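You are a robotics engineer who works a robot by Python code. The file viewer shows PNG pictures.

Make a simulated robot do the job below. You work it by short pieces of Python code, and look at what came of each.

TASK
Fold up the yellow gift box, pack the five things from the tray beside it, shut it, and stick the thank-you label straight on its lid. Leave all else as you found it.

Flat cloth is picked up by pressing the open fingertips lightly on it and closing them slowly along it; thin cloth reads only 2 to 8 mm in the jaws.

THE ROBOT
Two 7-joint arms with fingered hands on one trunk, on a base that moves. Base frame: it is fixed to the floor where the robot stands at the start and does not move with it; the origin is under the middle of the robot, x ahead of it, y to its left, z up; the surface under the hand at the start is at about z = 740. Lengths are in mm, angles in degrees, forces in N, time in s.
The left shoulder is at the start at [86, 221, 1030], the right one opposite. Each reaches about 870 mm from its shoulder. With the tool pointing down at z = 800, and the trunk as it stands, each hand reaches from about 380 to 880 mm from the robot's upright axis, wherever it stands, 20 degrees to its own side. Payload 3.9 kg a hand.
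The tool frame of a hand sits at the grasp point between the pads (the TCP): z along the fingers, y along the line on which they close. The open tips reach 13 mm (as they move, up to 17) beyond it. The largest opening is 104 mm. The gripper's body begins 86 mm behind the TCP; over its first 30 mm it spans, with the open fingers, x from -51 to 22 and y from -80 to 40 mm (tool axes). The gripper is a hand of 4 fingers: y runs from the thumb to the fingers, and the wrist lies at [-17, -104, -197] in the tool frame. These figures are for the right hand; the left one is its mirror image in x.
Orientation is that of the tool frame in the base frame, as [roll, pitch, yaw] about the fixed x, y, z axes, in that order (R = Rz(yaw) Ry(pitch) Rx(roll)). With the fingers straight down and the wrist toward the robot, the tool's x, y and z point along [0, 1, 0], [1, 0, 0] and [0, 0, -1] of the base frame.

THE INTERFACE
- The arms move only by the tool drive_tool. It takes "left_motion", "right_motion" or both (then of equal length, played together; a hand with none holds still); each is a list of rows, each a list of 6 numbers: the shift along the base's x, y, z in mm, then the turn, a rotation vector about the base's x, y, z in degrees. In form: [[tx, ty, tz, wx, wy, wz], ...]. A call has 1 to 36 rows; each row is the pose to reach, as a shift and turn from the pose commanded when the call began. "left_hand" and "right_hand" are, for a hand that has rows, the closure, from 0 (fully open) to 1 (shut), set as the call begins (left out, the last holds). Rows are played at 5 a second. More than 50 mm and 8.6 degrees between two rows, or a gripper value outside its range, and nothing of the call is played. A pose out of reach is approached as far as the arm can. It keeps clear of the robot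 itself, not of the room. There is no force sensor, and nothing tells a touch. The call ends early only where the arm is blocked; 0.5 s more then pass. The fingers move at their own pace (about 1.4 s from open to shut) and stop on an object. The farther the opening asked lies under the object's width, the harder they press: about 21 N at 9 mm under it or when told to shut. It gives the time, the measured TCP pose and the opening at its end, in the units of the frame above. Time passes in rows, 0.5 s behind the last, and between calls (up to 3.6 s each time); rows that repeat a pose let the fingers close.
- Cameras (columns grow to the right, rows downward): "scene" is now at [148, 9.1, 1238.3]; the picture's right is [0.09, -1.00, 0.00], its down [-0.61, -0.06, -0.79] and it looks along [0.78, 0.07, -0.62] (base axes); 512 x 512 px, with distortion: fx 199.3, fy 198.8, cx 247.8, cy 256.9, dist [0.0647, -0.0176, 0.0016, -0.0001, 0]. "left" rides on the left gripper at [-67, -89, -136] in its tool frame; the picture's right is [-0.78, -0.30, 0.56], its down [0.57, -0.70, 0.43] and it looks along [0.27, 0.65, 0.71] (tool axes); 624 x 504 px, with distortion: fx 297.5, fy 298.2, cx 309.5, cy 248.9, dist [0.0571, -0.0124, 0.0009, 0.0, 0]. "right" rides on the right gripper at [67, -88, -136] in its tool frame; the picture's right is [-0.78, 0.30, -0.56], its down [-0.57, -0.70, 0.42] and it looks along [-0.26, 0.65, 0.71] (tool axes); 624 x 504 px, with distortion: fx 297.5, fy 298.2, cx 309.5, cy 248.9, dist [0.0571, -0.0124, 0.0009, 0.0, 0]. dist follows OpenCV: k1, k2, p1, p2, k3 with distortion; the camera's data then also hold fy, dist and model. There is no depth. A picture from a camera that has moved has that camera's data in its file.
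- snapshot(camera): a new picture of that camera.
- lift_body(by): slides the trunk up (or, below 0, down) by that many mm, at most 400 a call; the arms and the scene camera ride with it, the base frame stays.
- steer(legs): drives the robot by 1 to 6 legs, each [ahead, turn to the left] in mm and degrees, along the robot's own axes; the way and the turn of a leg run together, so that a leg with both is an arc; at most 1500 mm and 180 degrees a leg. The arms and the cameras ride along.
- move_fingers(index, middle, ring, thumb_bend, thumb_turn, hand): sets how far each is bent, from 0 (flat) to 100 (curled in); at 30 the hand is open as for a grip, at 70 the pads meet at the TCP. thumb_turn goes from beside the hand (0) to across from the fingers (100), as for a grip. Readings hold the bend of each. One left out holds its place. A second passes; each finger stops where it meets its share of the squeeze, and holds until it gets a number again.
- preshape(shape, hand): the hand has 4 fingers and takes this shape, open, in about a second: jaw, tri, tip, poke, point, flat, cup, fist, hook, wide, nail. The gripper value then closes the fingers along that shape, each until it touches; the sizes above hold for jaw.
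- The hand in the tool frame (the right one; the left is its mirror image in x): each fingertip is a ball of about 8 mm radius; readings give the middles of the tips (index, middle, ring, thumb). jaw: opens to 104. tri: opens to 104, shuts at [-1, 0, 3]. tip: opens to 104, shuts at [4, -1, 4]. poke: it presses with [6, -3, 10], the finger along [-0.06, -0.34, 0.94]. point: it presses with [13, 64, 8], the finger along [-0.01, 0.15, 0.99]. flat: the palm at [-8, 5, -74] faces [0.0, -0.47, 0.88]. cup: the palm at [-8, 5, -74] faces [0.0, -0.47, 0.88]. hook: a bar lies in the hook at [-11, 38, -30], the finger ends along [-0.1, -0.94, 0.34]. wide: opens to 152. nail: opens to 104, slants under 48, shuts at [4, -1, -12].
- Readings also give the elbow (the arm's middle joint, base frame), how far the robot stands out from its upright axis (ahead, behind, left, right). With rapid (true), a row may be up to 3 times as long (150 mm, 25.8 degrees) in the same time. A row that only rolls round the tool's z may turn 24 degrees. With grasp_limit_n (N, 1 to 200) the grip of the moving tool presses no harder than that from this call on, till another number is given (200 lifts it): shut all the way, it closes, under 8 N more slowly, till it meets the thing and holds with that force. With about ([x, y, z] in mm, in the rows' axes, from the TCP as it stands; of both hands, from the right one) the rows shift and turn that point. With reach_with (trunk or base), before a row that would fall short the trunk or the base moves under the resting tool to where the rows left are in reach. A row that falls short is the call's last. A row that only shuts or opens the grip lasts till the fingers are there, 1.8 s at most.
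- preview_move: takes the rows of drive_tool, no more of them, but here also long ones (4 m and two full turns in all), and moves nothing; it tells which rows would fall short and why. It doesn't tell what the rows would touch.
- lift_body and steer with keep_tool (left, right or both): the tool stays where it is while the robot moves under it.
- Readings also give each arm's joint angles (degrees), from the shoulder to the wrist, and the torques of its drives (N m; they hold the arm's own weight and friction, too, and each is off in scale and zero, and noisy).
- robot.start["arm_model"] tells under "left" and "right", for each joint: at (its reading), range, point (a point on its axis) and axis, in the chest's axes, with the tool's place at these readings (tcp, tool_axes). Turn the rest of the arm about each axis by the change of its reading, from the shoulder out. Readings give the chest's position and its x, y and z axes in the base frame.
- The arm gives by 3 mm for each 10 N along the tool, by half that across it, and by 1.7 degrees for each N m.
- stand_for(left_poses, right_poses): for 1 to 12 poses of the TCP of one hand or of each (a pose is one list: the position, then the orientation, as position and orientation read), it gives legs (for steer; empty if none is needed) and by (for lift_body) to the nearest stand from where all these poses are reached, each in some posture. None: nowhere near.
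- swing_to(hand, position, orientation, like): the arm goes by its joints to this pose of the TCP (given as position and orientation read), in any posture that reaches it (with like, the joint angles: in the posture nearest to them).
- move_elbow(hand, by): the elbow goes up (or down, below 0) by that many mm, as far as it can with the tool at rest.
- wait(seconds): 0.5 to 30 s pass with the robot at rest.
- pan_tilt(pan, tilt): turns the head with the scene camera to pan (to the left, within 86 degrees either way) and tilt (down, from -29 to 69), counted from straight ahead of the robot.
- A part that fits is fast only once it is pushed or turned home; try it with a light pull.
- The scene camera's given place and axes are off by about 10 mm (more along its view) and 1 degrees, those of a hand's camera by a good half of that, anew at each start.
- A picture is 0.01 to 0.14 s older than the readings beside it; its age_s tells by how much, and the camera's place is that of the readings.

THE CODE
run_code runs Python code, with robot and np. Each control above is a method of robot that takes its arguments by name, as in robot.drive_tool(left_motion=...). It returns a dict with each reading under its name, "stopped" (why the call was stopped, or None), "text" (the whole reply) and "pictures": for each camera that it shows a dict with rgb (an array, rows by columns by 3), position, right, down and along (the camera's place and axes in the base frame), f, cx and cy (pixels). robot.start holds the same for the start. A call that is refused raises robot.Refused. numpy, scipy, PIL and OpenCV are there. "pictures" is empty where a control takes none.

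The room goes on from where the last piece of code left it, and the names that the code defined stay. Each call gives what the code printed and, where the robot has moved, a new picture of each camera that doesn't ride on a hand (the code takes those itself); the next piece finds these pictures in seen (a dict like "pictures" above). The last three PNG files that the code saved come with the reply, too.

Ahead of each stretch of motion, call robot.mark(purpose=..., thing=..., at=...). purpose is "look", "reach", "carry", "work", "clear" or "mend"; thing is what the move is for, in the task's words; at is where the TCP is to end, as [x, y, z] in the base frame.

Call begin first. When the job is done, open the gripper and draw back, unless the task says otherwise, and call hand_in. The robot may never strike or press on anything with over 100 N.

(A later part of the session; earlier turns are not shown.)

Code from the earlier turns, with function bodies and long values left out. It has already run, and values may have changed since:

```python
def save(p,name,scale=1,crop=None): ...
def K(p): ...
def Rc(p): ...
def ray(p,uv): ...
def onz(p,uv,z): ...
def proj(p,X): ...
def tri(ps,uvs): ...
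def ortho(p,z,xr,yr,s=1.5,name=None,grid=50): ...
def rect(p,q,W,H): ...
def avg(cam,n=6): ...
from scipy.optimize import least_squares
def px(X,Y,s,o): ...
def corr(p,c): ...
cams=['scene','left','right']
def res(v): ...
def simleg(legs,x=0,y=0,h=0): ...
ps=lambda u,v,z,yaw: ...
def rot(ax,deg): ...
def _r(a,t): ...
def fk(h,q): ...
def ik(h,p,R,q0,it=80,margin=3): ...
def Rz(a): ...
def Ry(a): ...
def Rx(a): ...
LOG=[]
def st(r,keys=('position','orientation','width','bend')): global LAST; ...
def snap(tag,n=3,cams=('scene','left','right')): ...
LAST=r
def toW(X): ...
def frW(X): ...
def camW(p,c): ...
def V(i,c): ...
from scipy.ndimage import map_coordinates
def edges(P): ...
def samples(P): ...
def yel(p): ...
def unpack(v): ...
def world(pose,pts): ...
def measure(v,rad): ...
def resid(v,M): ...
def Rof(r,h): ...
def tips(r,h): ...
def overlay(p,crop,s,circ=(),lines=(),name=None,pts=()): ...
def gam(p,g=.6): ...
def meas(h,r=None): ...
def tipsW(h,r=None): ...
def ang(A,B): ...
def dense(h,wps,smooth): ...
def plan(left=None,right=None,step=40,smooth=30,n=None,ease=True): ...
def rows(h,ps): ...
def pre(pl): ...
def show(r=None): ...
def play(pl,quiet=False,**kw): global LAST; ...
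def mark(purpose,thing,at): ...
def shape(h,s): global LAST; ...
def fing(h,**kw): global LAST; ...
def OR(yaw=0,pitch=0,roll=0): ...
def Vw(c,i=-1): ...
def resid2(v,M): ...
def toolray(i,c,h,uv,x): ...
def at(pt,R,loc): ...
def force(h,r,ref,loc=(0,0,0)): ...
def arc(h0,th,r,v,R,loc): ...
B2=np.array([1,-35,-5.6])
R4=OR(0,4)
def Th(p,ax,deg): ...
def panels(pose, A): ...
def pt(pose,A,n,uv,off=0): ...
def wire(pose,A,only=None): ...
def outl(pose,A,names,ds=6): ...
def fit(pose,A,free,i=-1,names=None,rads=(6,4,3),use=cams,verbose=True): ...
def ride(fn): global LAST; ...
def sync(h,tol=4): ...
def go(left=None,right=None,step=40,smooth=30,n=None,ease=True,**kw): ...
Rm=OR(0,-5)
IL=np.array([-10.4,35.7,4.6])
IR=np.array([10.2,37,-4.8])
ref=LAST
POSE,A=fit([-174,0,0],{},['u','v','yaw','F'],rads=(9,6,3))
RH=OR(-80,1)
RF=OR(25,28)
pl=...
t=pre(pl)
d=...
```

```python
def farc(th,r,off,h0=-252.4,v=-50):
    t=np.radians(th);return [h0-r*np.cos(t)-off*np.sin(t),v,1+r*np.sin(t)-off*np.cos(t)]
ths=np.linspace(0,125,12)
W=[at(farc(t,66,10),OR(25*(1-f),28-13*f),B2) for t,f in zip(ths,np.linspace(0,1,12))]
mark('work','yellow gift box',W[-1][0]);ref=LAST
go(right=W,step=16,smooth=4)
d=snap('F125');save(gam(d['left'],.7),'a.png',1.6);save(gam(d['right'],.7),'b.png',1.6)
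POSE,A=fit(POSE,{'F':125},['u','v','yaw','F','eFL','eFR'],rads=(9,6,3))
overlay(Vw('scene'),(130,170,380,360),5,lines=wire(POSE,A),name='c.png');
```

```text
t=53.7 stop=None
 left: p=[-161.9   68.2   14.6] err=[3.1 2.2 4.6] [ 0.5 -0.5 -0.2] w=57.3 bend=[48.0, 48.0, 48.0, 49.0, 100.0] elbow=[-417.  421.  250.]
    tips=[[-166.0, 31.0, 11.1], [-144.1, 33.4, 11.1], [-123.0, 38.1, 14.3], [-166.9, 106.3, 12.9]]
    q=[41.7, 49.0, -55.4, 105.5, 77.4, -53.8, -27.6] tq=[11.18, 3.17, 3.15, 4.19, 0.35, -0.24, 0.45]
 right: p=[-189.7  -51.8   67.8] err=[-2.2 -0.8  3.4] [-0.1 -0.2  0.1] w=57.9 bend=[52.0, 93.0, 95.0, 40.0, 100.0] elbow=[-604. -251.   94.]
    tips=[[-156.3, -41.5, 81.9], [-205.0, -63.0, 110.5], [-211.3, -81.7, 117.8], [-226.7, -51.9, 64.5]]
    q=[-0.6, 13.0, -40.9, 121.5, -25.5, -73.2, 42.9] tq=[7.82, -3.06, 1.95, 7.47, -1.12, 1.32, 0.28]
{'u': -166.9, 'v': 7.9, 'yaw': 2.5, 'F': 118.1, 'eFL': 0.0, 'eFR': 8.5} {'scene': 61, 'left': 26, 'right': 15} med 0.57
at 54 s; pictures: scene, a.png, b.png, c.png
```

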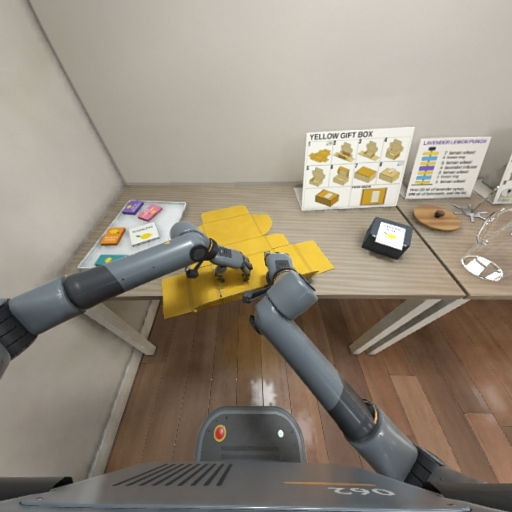

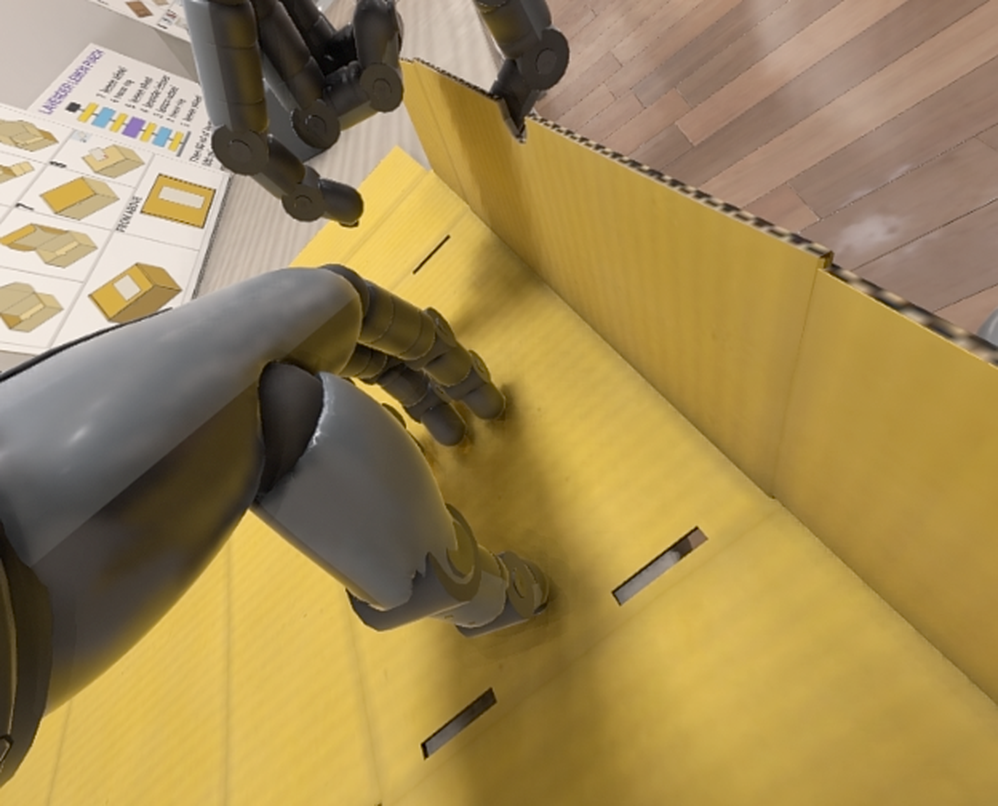

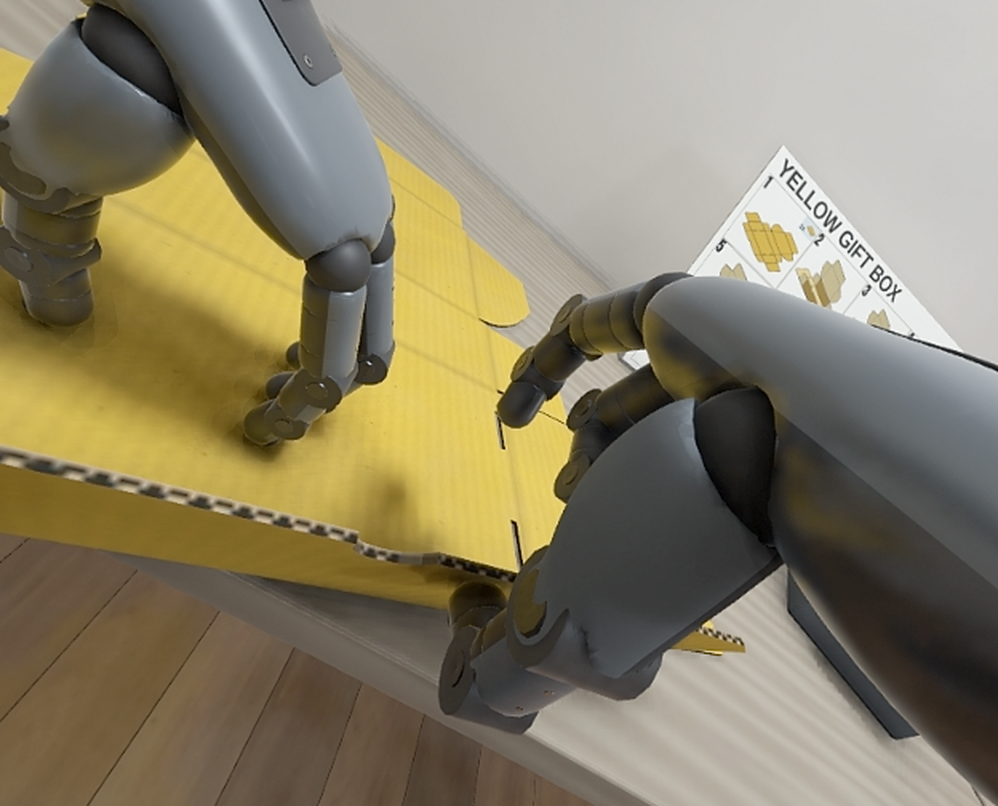

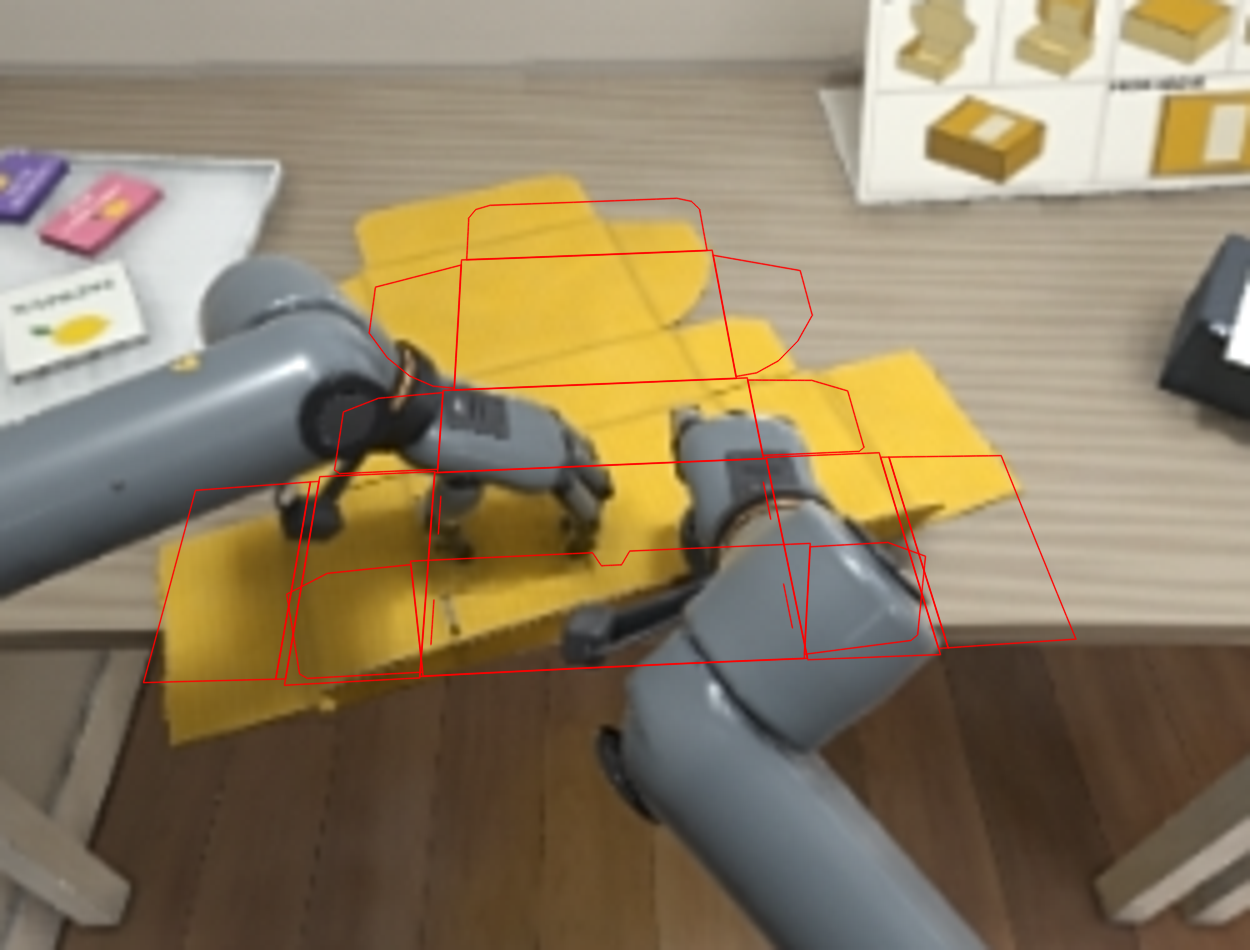

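```python
def panels0(pose,A,_p=panels): return _p(pose[:3],A)
_pan=panels
def panels(pose,A):
    TT,G=_pan(pose[:3],A)
    if len(pose)>3:
        T0=TT['base'];X=np.eye(4);X[:3,:3]=Ry(-pose[3])@Rx(pose[4]);X[2,3]=pose[5];Tt=T0@X@np.linalg.inv(T0)
        TT={k:Tt@T for k,T in TT.items()}
    return TT,G
import inspect
def fit(pose,A,free,i=-1,names=None,rads=(6,4,3),use=cams,verbose=True):
    pose=(list(pose)+[0,0,0])[:6];A=dict(A);names=names or [n for n in panels(pose,A)[1] if n[0]!='s'];pk=['u','v','yaw','tilt','roll','z']
    def setv(x):
        p=list(pose);a=dict(A)
        for k,val in zip(free,x):
            if k in pk:p[pk.index(k)]=float(val)
            else:a[k]=float(val)
        return p,a
    x=np.array([pose[pk.index(k)] if k in pk else A.get(k,0) for k in free],float);x0=x.copy()
    C={c:V(i,c) for c in use};Y={c:yel(C[c]) for c in use}
    for rad in rads:
        X,Tg,N=outl(*setv(x),names);MM={}
        for c,p in C.items():
            u=proj(p,X);t=proj(p,X+Tg)-u;o=proj(p,X+N)-u;n=np.c_[t[:,1],-t[:,0]];n/=np.linalg.norm(n,axis=1)[:,None]+1e-9;n*=np.sign((n*o).sum(1))[:,None]
            ss=np.arange(-rad,rad+.01,.25);H,Wd=Y[c].shape;m=[]
            for k in range(len(u)):
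                if not(rad+2<u[k,0]<Wd-rad-2 and rad+2<u[k,1]<H-rad-2):continue
                xy=u[k]+ss[:,None]*n[k];y=map_coordinates(Y[c],[xy[:,1],xy[:,0]],order=1);hi,lo=y[:3].mean(),y[-3:].mean()
                if hi<60 or lo>45 or lo<9:continue
                th=(hi+lo)/2;z=np.where((y[:-1]>=th)&(y[1:]<th))[0]
                if len(z)!=1:continue
                z=z[0];s_=ss[z]+.25*(y[z]-th)/(y[z]-y[z+1]);m.append([k,*(u[k]+s_*n[k]),*n[k]])
            MM[c]=np.array(m).reshape(-1,5)
        def f(x):
            X=outl(*setv(x),names)[0]
            return np.concatenate([((proj(C[c],X[m[:,0].astype(int)])-m[:,1:3])*m[:,3:5]).sum(1) for c,m in MM.items()]+[(x-x0)/30])
        s=least_squares(f,x,loss='cauchy',f_scale=.7 if rad<5 else 2,max_nfev=15);x=s.x
    if verbose:print({k:round(float(a),1) for k,a in zip(free,x)},{c:len(m) for c,m in MM.items()},'med',np.median(np.abs(s.fun)).round(2))
    return setv(x)
def ov3(pose,A,i=-1,crop=(130,130,380,360),g=.7):
    L=wire(pose,A)
    overlay(gam(V(i,'left'),g),(0,0,624,504),1.8,lines=L,name='a.png');overlay(gam(V(i,'right'),g),(0,0,624,504),1.8,lines=L,name='b.png');overlay(V(i,'scene'),crop,1100/(crop[2]-crop[0]),lines=L,name='c.png')
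c=onz(Vw('scene'),[px(172,745,5,(130,170)),px(1023,489,5,(130,170)),px(915,350,5,(130,170))],1.6);print(c.round())
yaw=np.degrees(np.arctan2(c[1,0]-c[0,0],c[0,1]-c[1,1]));m=(c[0]+c[1])/2+Rz(yaw)@[73.3,0,0]
POSE,A=fit([m[0],m[1],yaw],{'F':100},['u','v','yaw','F'],rads=(12,8,5,3))
POSE,A=fit(POSE,A,['u','v','yaw','tilt','roll','z','F','eFL','eFR','B','oR','oL'],rads=(5,3))
ov3(POSE,A)
print(force('right',LAST,LOG[10]['r'],B2))
```

```text
[[-293.  264.    2.]
 [-112. -283.    2.]
 [  26. -238.    2.]]
{'u': -133.8, 'v': 13.2, 'yaw': 18.4, 'F': 103.1} {'scene': 274, 'left': 37, 'right': 116} med 0.17
{'u': -133.7, 'v': 15.3, 'yaw': 18.2, 'tilt': 0.4, 'roll': -0.3, 'z': -1.2, 'F': 102.3, 'eFL': -6.2, 'eFR': 0.9, 'B': -0.2, 'oR': 0.2, 'oL': 0.8} {'scene': 267, 'left': 38, 'right': 120} med 0.15
[-0.8 -2.8  2.1]
at 54 s; pictures: a.png, b.png, c.png
```

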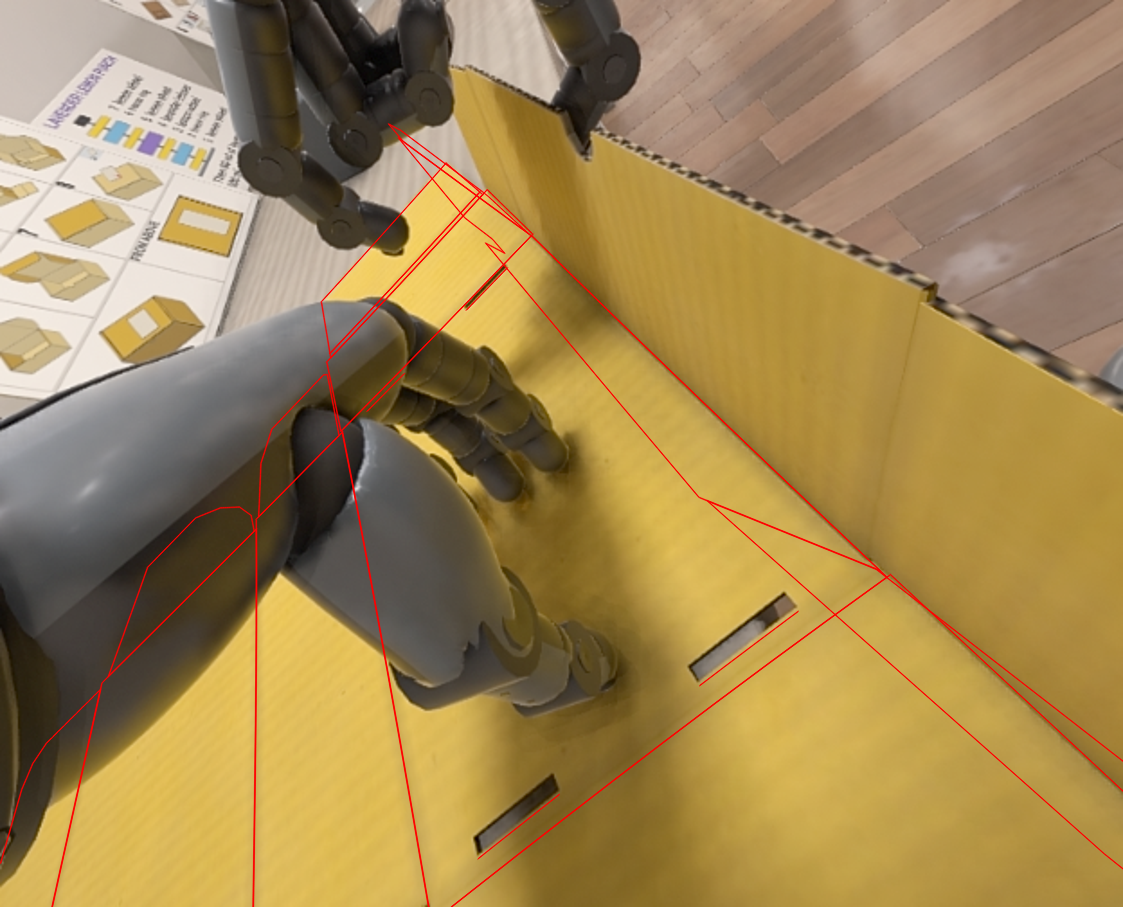

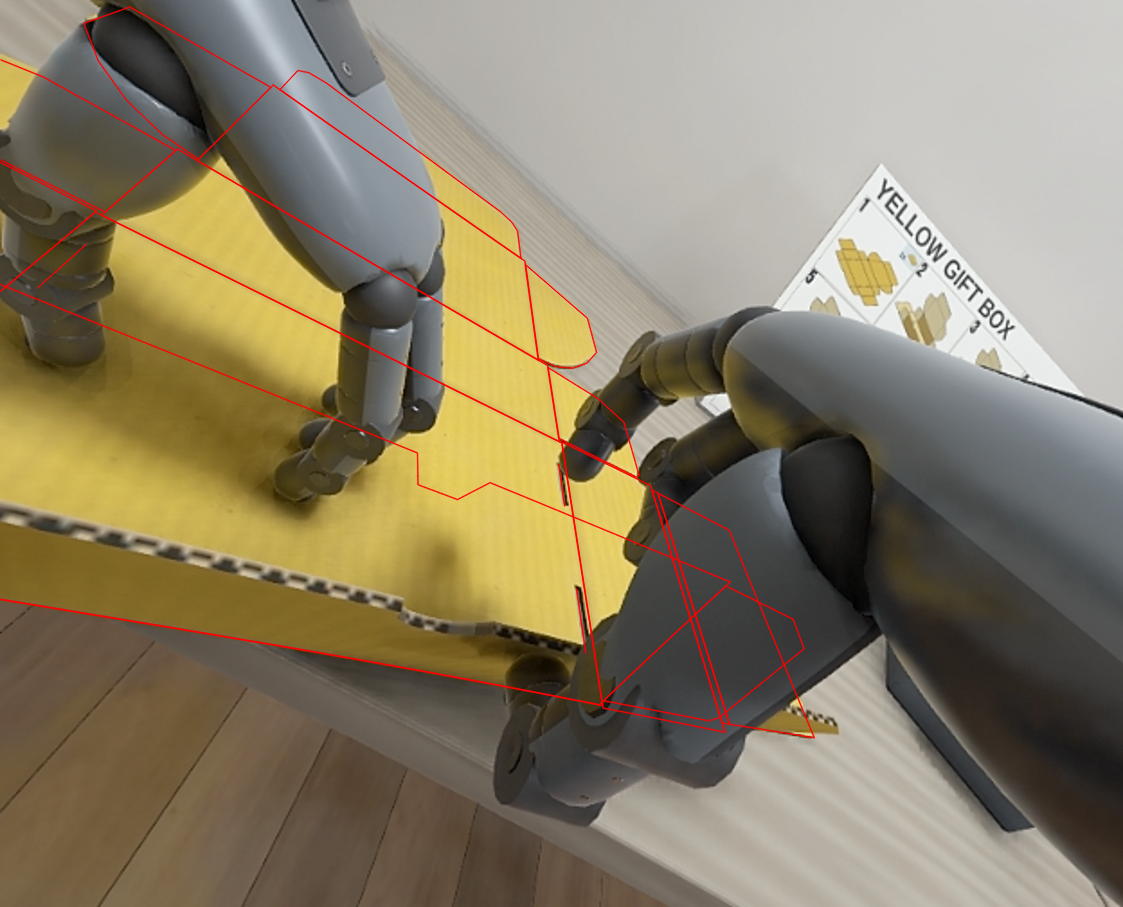

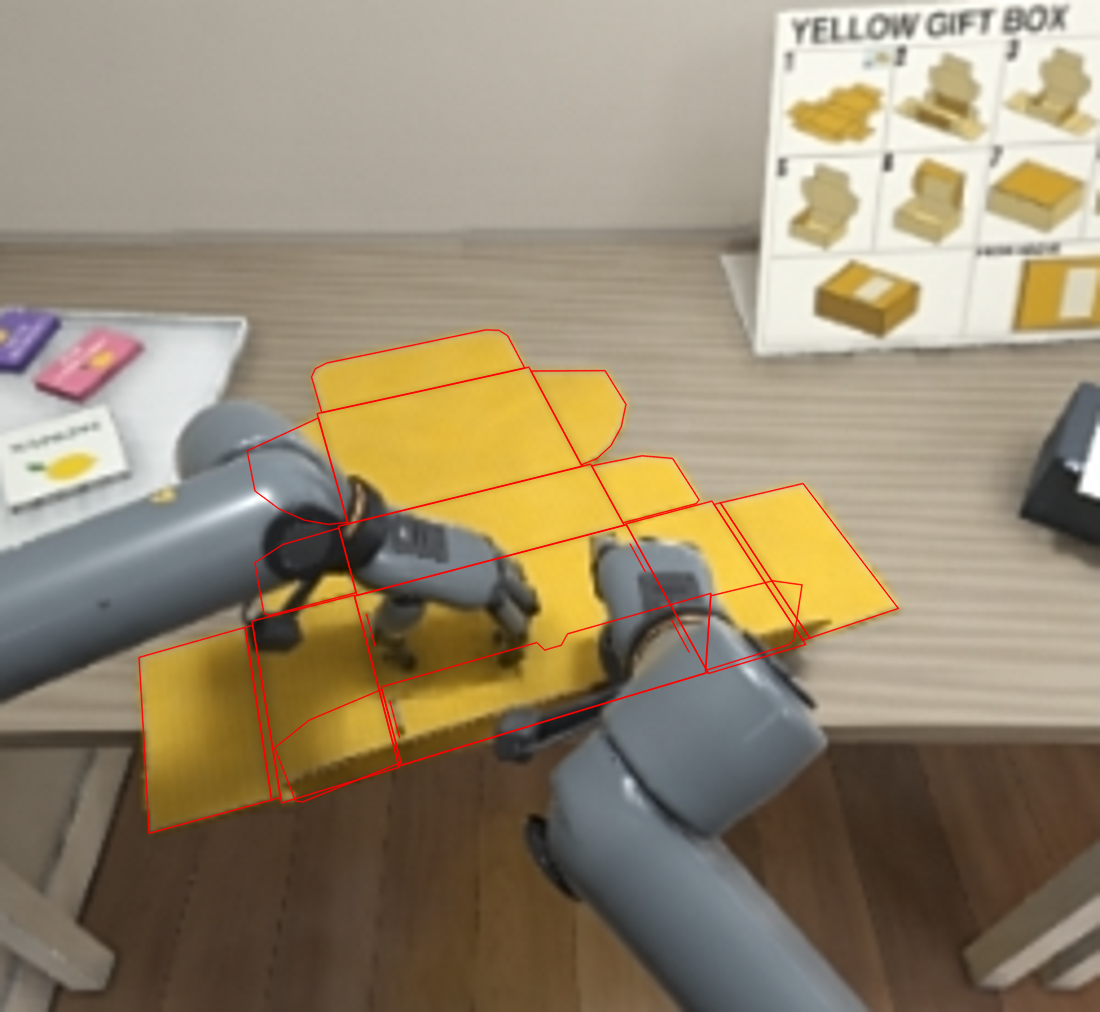

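```python
def angfit(pose,A,free,obs,i=-1):
    # obs: (camera, panel, flat uv, pixel)
    def f(x):
        a={**A,**dict(zip(free,x))}
        return np.concatenate([proj(V(i,c),pt(pose,a,n,uv))[0]-p for c,n,uv,p in obs])
    s=least_squares(f,[A.get(k,0) for k in free]);print(dict(zip(free,s.x.round(1))),s.fun.round(1));return {**A,**dict(zip(free,map(float,s.x)))}
POSE=[-133.8,14,18.3];A={'F':80}
A=angfit(POSE,A,['F'],[('left','F',(-160,118),px(925,290,1.8,(0,0))),('left','F',(-160,11),px(597,133,1.8,(0,0))),('right','F',(-160,11),px(402,597,1.8,(0,0)))])
print(force('right',LAST,LOG[4]['r'],B2), force('right',LAST,LOG[12]['r'],B2),[ (i,l['tag']) for i,l in enumerate(LOG)])
TT=panels(POSE,A)[0]
print('thumb in wall frame',(np.linalg.inv(TT['F'])@np.r_[tipsW('right')[3],1]).round(1))
print('left tips in base frame',[(np.linalg.inv(TT['base'])@np.r_[x,1])[:3].round(1) for x in tipsW('left')])
save(gam(LOG[-1]['left'],.6),'a.png',5,(230,0,400,150))
```

```text
{'F': np.float64(73.1)} [ 1.1 -1.3 -5.5 -3.1  4.6  0.9]
[-3.9 -2.6  0.2] [-4.9 -2.4  0.8] [(0, 'start'), (1, 'up'), (2, 'mid'), (3, 'stand'), (4, 'hover1'), (5, 'down1'), (6, 'slide1'), (7, 'slide2'), (8, 'lift1'), (9, 'slide3'), (10, 'lift2'), (11, 'lift3'), (12, 'steep'), (13, 'slide4'), (14, 'lift4'), (15, 'drag1'), (16, 'drag2'), (17, 'hook'), (18, 'pulled'), (19, 'underF'), (20, 'F125')]
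thumb in wall frame [-148.2  -33.3   -9.8    1. ]
left tips in base frame [array([-25.2,  26.3,   9.5]), array([-3.7, 21.7,  9.5]), array([17.9, 19.5, 12.7]), array([-2.4, 98. , 11.3])]
at 54 s; pictures: a.png
```

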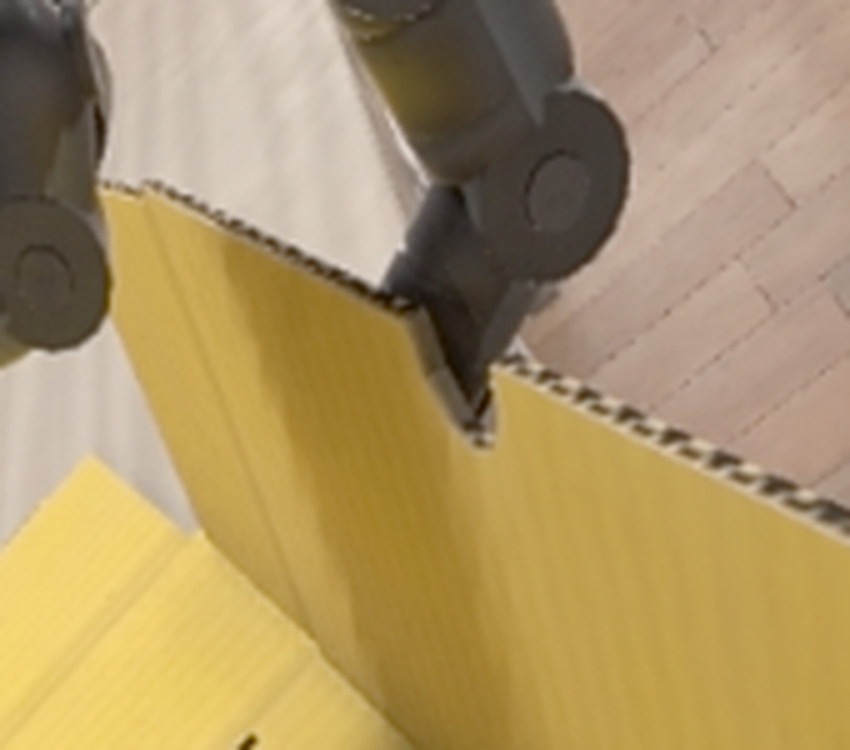

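```python
mark('mend','yellow gift box',[-235,-55,95])
R18=OR(18,25)
go(right=[at([-255,-58,52],OR(8,20),B2),at([-285,-66,60],R18,B2),([-250,-55,100],R18)],step=25,smooth=10,right_hand=.3)
d=snap('Frel');A={'F':45}
ov3(POSE,A)
```

```text
t=56.3 stop=None
 left: p=[-162.8   67.9   14.9] err=[2.2 1.9 4.9] [ 0.8 -0.5 -0.2] w=56.9 bend=[48.0, 48.0, 48.0, 48.0, 100.0] elbow=[-416.  419.  250.]
    tips=[[-166.9, 30.8, 11.2], [-145.1, 33.1, 11.2], [-123.9, 37.8, 14.5], [-169.0, 103.7, 11.6]]
    q=[41.8, 49.0, -55.4, 105.6, 77.4, -54.0, -27.5] tq=[11.21, 2.94, 2.75, 4.59, 0.33, 0.02, 0.48]
 right: p=[-250.2  -53.2  101.3] err=[-0.2  1.8  1.3] [ 0.1  0.3 -0.1] w=72.6 bend=[42.0, 93.0, 95.0, 41.0, 99.0] elbow=[-667. -333.  121.]
    tips=[[-215.1, -31.1, 115.2], [-267.9, -70.9, 140.8], [-269.2, -91.1, 146.9], [-288.2, -65.7, 79.8]]
    q=[-12.4, 30.5, -42.6, 139.0, -20.1, -55.5, 37.6] tq=[3.87, -0.24, 3.31, 7.87, -1.04, 0.74, 0.09]
at 56 s; pictures: scene, a.png, b.png, c.png
```

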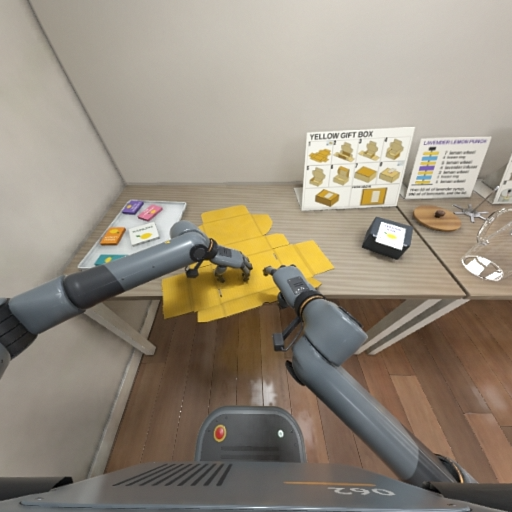

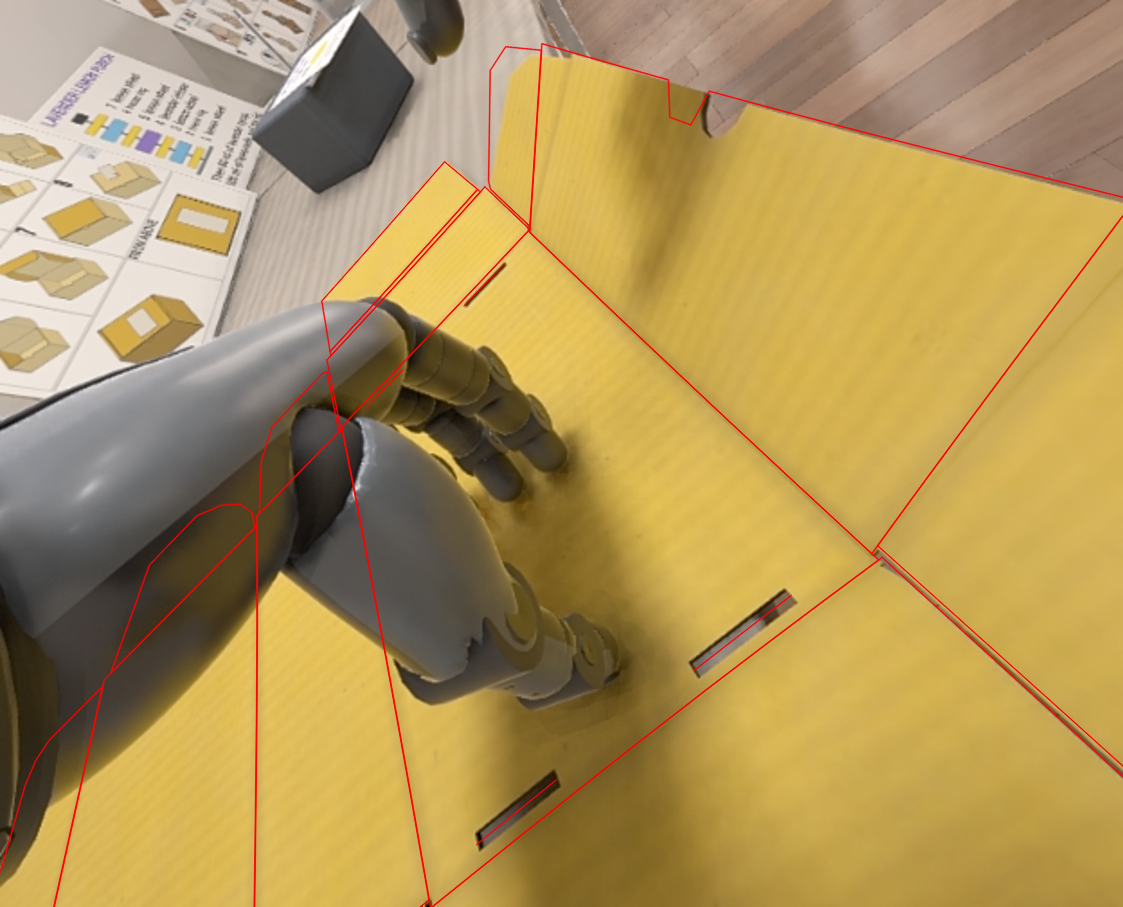

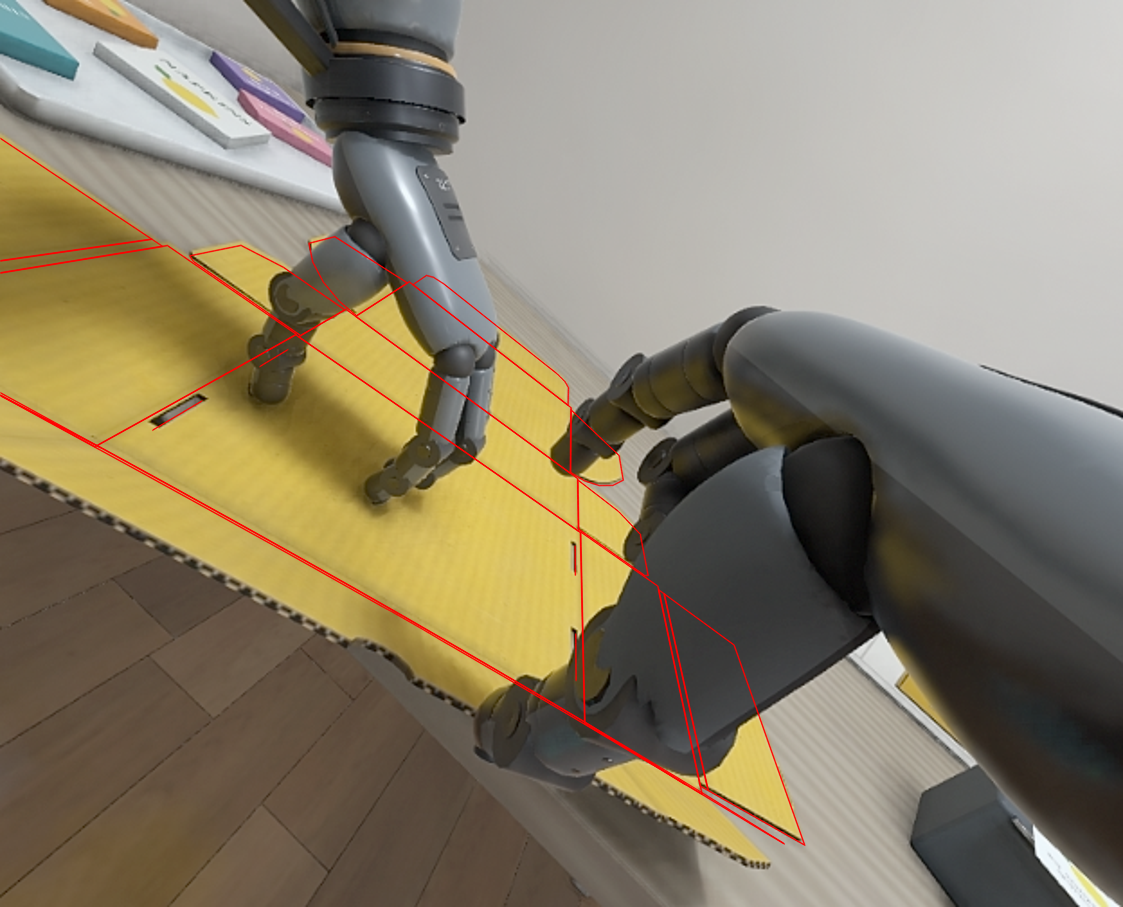

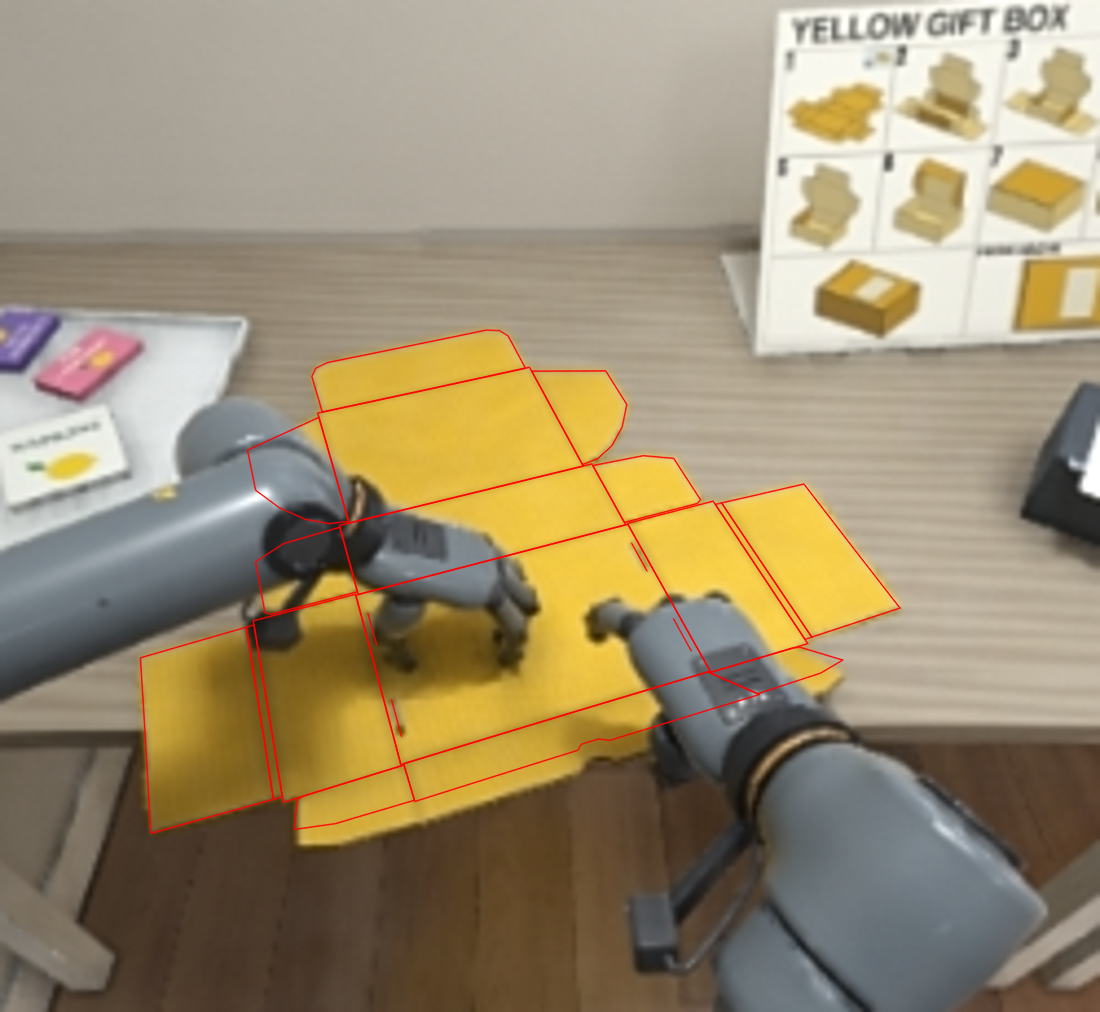

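```python
A=angfit(POSE,A,['F'],[('left','F',(-160,11),px(749,102,1.8,(0,0))),('left','F',(-160,-11),px(707,92,1.8,(0,0))),('right','F',(-160,11),px(357,640,1.8,(0,0))),('right','F',(-160,-11),px(413,680,1.8,(0,0)))])
POSE,A=fit(POSE,A,['u','v','yaw','F','eFL','eFR'],rads=(5,3))
```

```text
{'F': np.float64(35.4)} [-2.3 -2.3 -2.7 -3.1 -1.7  4.5  2.2  1.1]
{'u': -132.4, 'v': 14.5, 'yaw': 18.2, 'F': 35.6, 'eFL': -3.2, 'eFR': 0.2} {'scene': 288, 'left': 94, 'right': 183} med 0.28
at 56 s; pictures: none, as the robot has not moved
```

```python
def BX(p,pose=None):
    pose=pose or POSE;return Rz(pose[2])@np.array(p,float)+[pose[0],pose[1],0]
def BR(yaw=0,pitch=0,roll=0,pose=None): return Rz((pose or POSE)[2])@OR(yaw,pitch,roll)
def toB(p,pose=None):
    pose=pose or POSE;return (np.array(p,float)-[pose[0],pose[1],0])@Rz(pose[2])
def farc(th,r,off,v):
    t=np.radians(th);return BX([-79.5-r*np.cos(t)-off*np.sin(t),v,1+r*np.sin(t)-off*np.cos(t)])
RHb=BR(-90,1.7);RF=BR(5,32)
mark('reach','yellow gift box',BX([38,-8,10]))
go(left=[([-160,66,32],RH),(BX([36,-6,32]),RHb),(BX([38,-8,20]),RHb)],right=[at(farc(35,108,-5,-25),RF,B2),at(farc(35,100,17,-25),RF,B2),at(farc(35,68,15,-25),RF,B2)],step=22,smooth=8,left_hand=0.0,right_hand=.44,quiet=True)
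ref=LAST
go(left=[(BX([38,-8,4.5]),RHb)],n=2)
print(force('left',LAST,ref))
fing('right',index=92);show()
d=snap('F2start');POSE,A=fit(POSE,A,['u','v','yaw','F'],rads=(5,3));ov3(POSE,A)
```

```text
t=59.7 stop=None
 left: p=[-95.4  19.   11.5] err=[-1.6  0.2  7. ] [-0.3 -0.6  0.1] w=95.2 bend=[30.0, 30.0, 30.0, 36.0, 97.0] elbow=[-383.  358.  240.]
    tips=[[-88.1, -40.0, 10.5], [-66.4, -33.7, 11.2], [-43.4, -27.0, 13.7], [-114.8, 78.2, 8.8]]
    q=[48.3, 36.3, -56.7, 88.7, 73.3, -51.2, -22.1] tq=[13.27, 3.85, 3.13, 2.34, -0.49, -0.46, 0.19]
 right: p=[-232.8  -41.6   43.8] err=[-2.   0.7  2.3] [ 0.2 -0.   0.4] w=58.8 bend=[53.0, 93.0, 95.0, 40.0, 100.0] elbow=[-692. -325.  123.]
    tips=[[-211.3, -21.6, 66.2], [-253.0, -62.9, 80.2], [-253.0, -83.4, 85.2], [-265.2, -55.4, 28.3]]
    q=[-16.7, 28.9, -40.2, 125.6, -25.3, -31.0, 39.2] tq=[2.9, -0.17, 2.63, 8.04, -0.99, 0.85, 0.07]
[-1.4  0.7 15.6]
t=62.0 stop=None
 left: p=[-94.3  19.8  11.6] err=[-0.5  1.   7.1] [-0.1 -0.4 -0. ] w=94.8 bend=[30.0, 30.0, 30.0, 38.0, 98.0] elbow=[-380.  358.  242.]
    tips=[[-87.1, -39.3, 10.3], [-64.3, -34.5, 10.0], [-42.3, -26.3, 13.5], [-113.2, 76.3, 8.5]]
    q=[48.5, 36.4, -56.7, 88.7, 73.3, -51.7, -22.1] tq=[14.74, 2.3, 2.59, 2.34, -0.38, 0.2, 0.31]
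 right: p=[-231.3  -43.2   44.4] err=[-0.5 -0.9  2.9] [ 0.2 -0.   0.4] w=19.6 bend=[85.0, 93.0, 95.0, 40.0, 100.0] elbow=[-687. -323.  127.]
    tips=[[-256.7, -46.9, 62.4], [-251.5, -64.5, 80.8], [-251.5, -85.0, 85.8], [-263.7, -57.0, 28.9]]
    q=[-16.4, 28.9, -40.1, 125.3, -25.1, -30.9, 39.2] tq=[3.04, 0.42, 3.01, 8.39, -0.9, 0.84, 0.17]
{'u': -133.0, 'v': 15.5, 'yaw': 18.1, 'F': 34.2} {'scene': 269, 'left': 72, 'right': 146} med 0.33
at 67 s; pictures: scene, a.png, b.png, c.png
```

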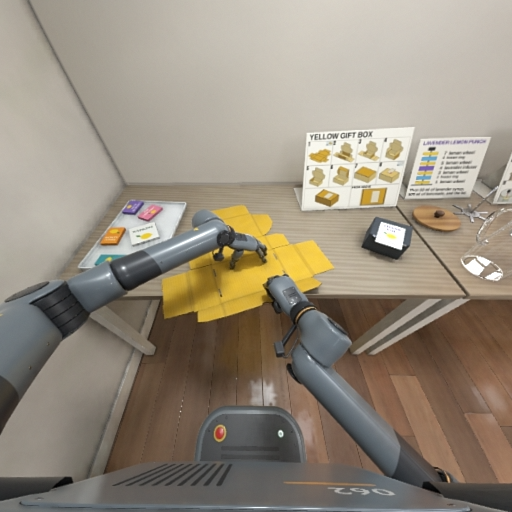

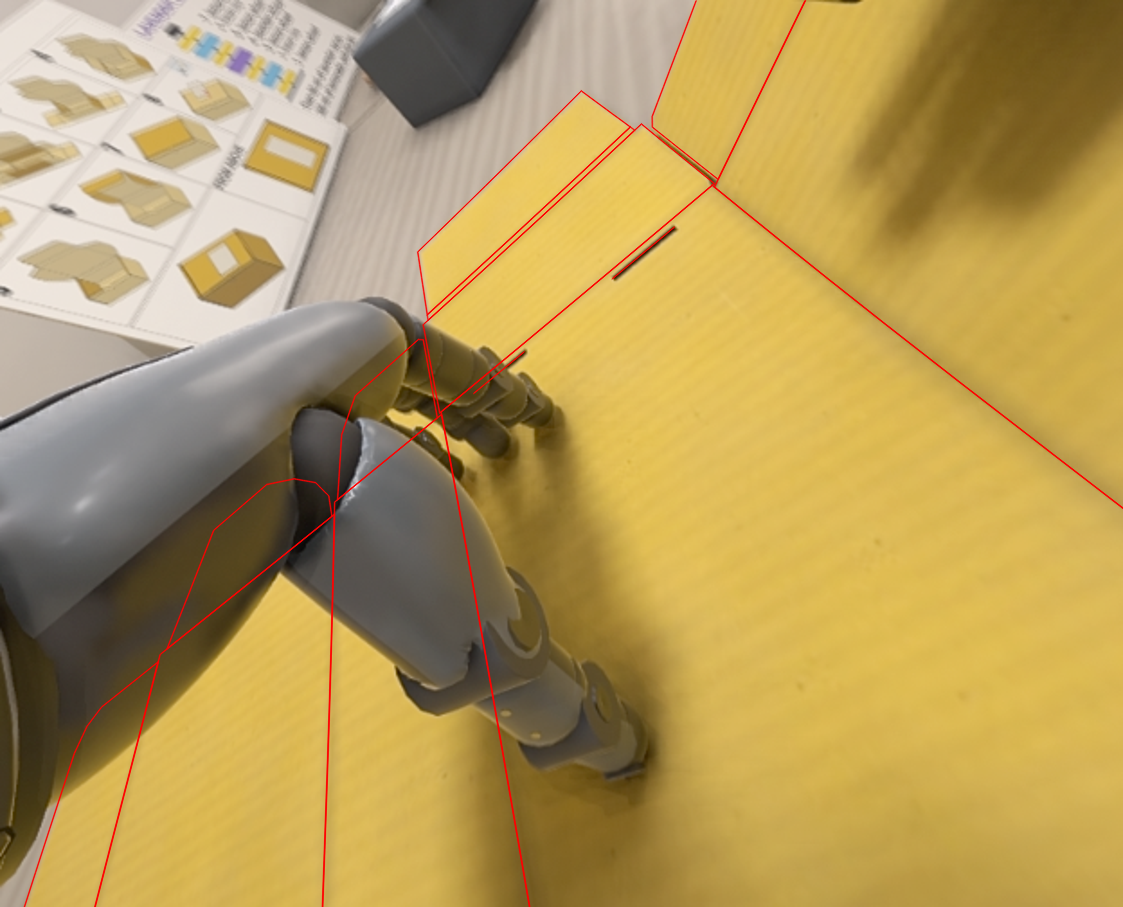

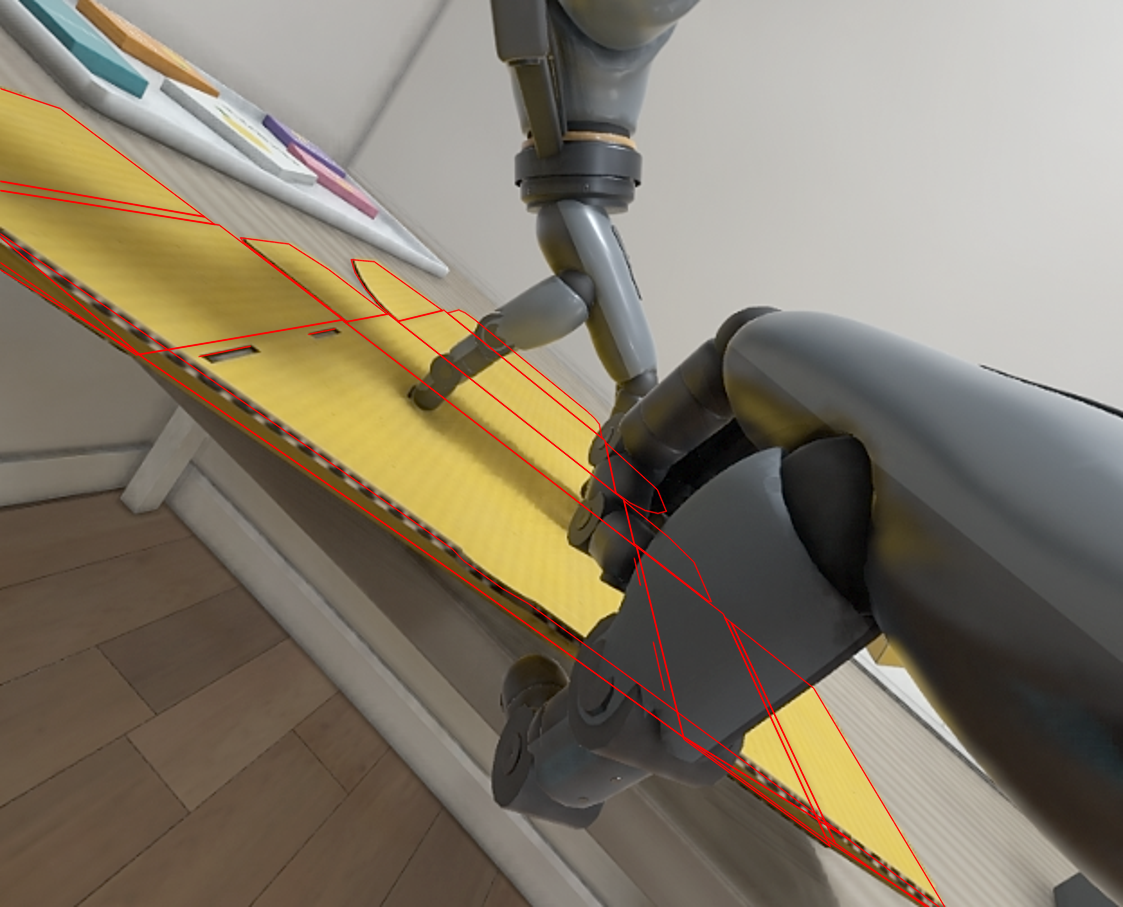

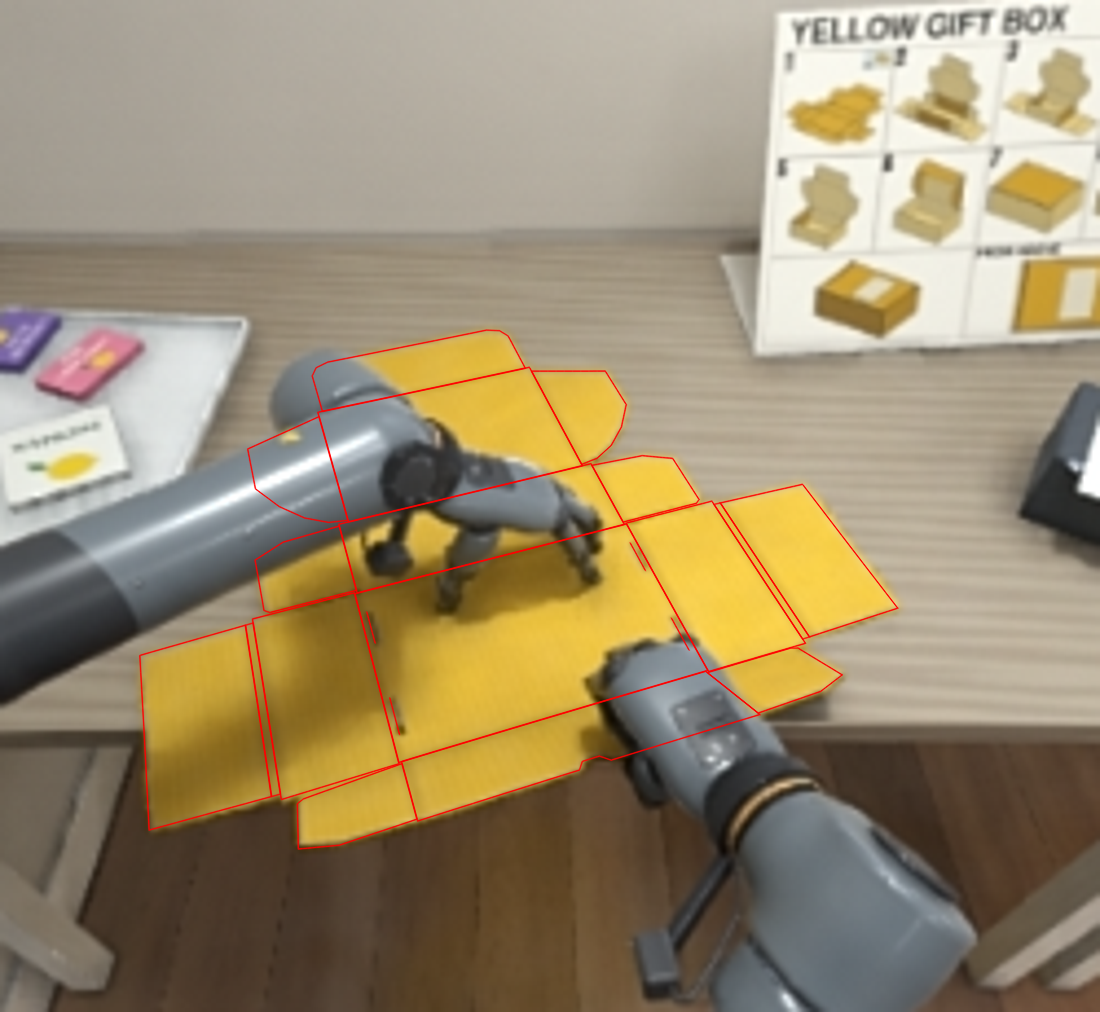

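```python
ths=np.linspace(42,137,10)
W=[at(farc(t,68,9.5,-22),BR(5*(1-f),32-4*f),B2) for t,f in zip(ths,np.linspace(0,1,10))]
mark('work','yellow gift box',W[-1][0]);ref=LAST
go(left=[(BX([38,-8,3]),RHb)],right=W,step=16,smooth=4)
print(force('right',LAST,ref,B2),force('left',LAST,ref))
d=snap('F135');POSE,A=fit(POSE,{'F':130},['u','v','yaw'],rads=(7,5,3));ov3(POSE,A)
```

```text
t=70.4 stop=None
 left: p=[-93.3  19.6  11.9] err=[ 1.1 -0.1  8.9] [-0.1 -0.6  0.1] w=93.7 bend=[30.0, 30.0, 30.0, 40.0, 98.0] elbow=[-380.  357.  243.]
    tips=[[-86.0, -39.5, 10.7], [-63.6, -33.6, 8.1], [-41.3, -26.5, 13.9], [-112.1, 75.7, 8.8]]
    q=[48.6, 36.2, -56.7, 88.4, 73.2, -51.5, -22.1] tq=[12.19, 3.11, 2.16, 2.7, -0.23, -0.27, 0.2]
 right: p=[-131.3   -5.9   69.2] err=[-2.8  1.4  3.4] [0.2 0.1 0.4] w=29.2 bend=[92.0, 93.0, 95.0, 40.0, 100.0] elbow=[-565. -280.  106.]
    tips=[[-164.5, -9.4, 99.7], [-150.8, -24.5, 107.4], [-152.2, -44.7, 113.0], [-166.1, -17.8, 56.7]]
    q=[6.3, 19.7, -40.8, 112.9, -16.5, -47.9, 39.3] tq=[8.62, -1.69, 3.72, 7.27, -1.18, 1.08, 0.15]
[-6.4 -1.1  1.2] [ 1.5 -1.3  0.9]
{'u': -132.6, 'v': 14.6, 'yaw': 18.5} {'scene': 259, 'left': 73, 'right': 120} med 0.28
at 75 s; pictures: scene, a.png, b.png, c.png
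```

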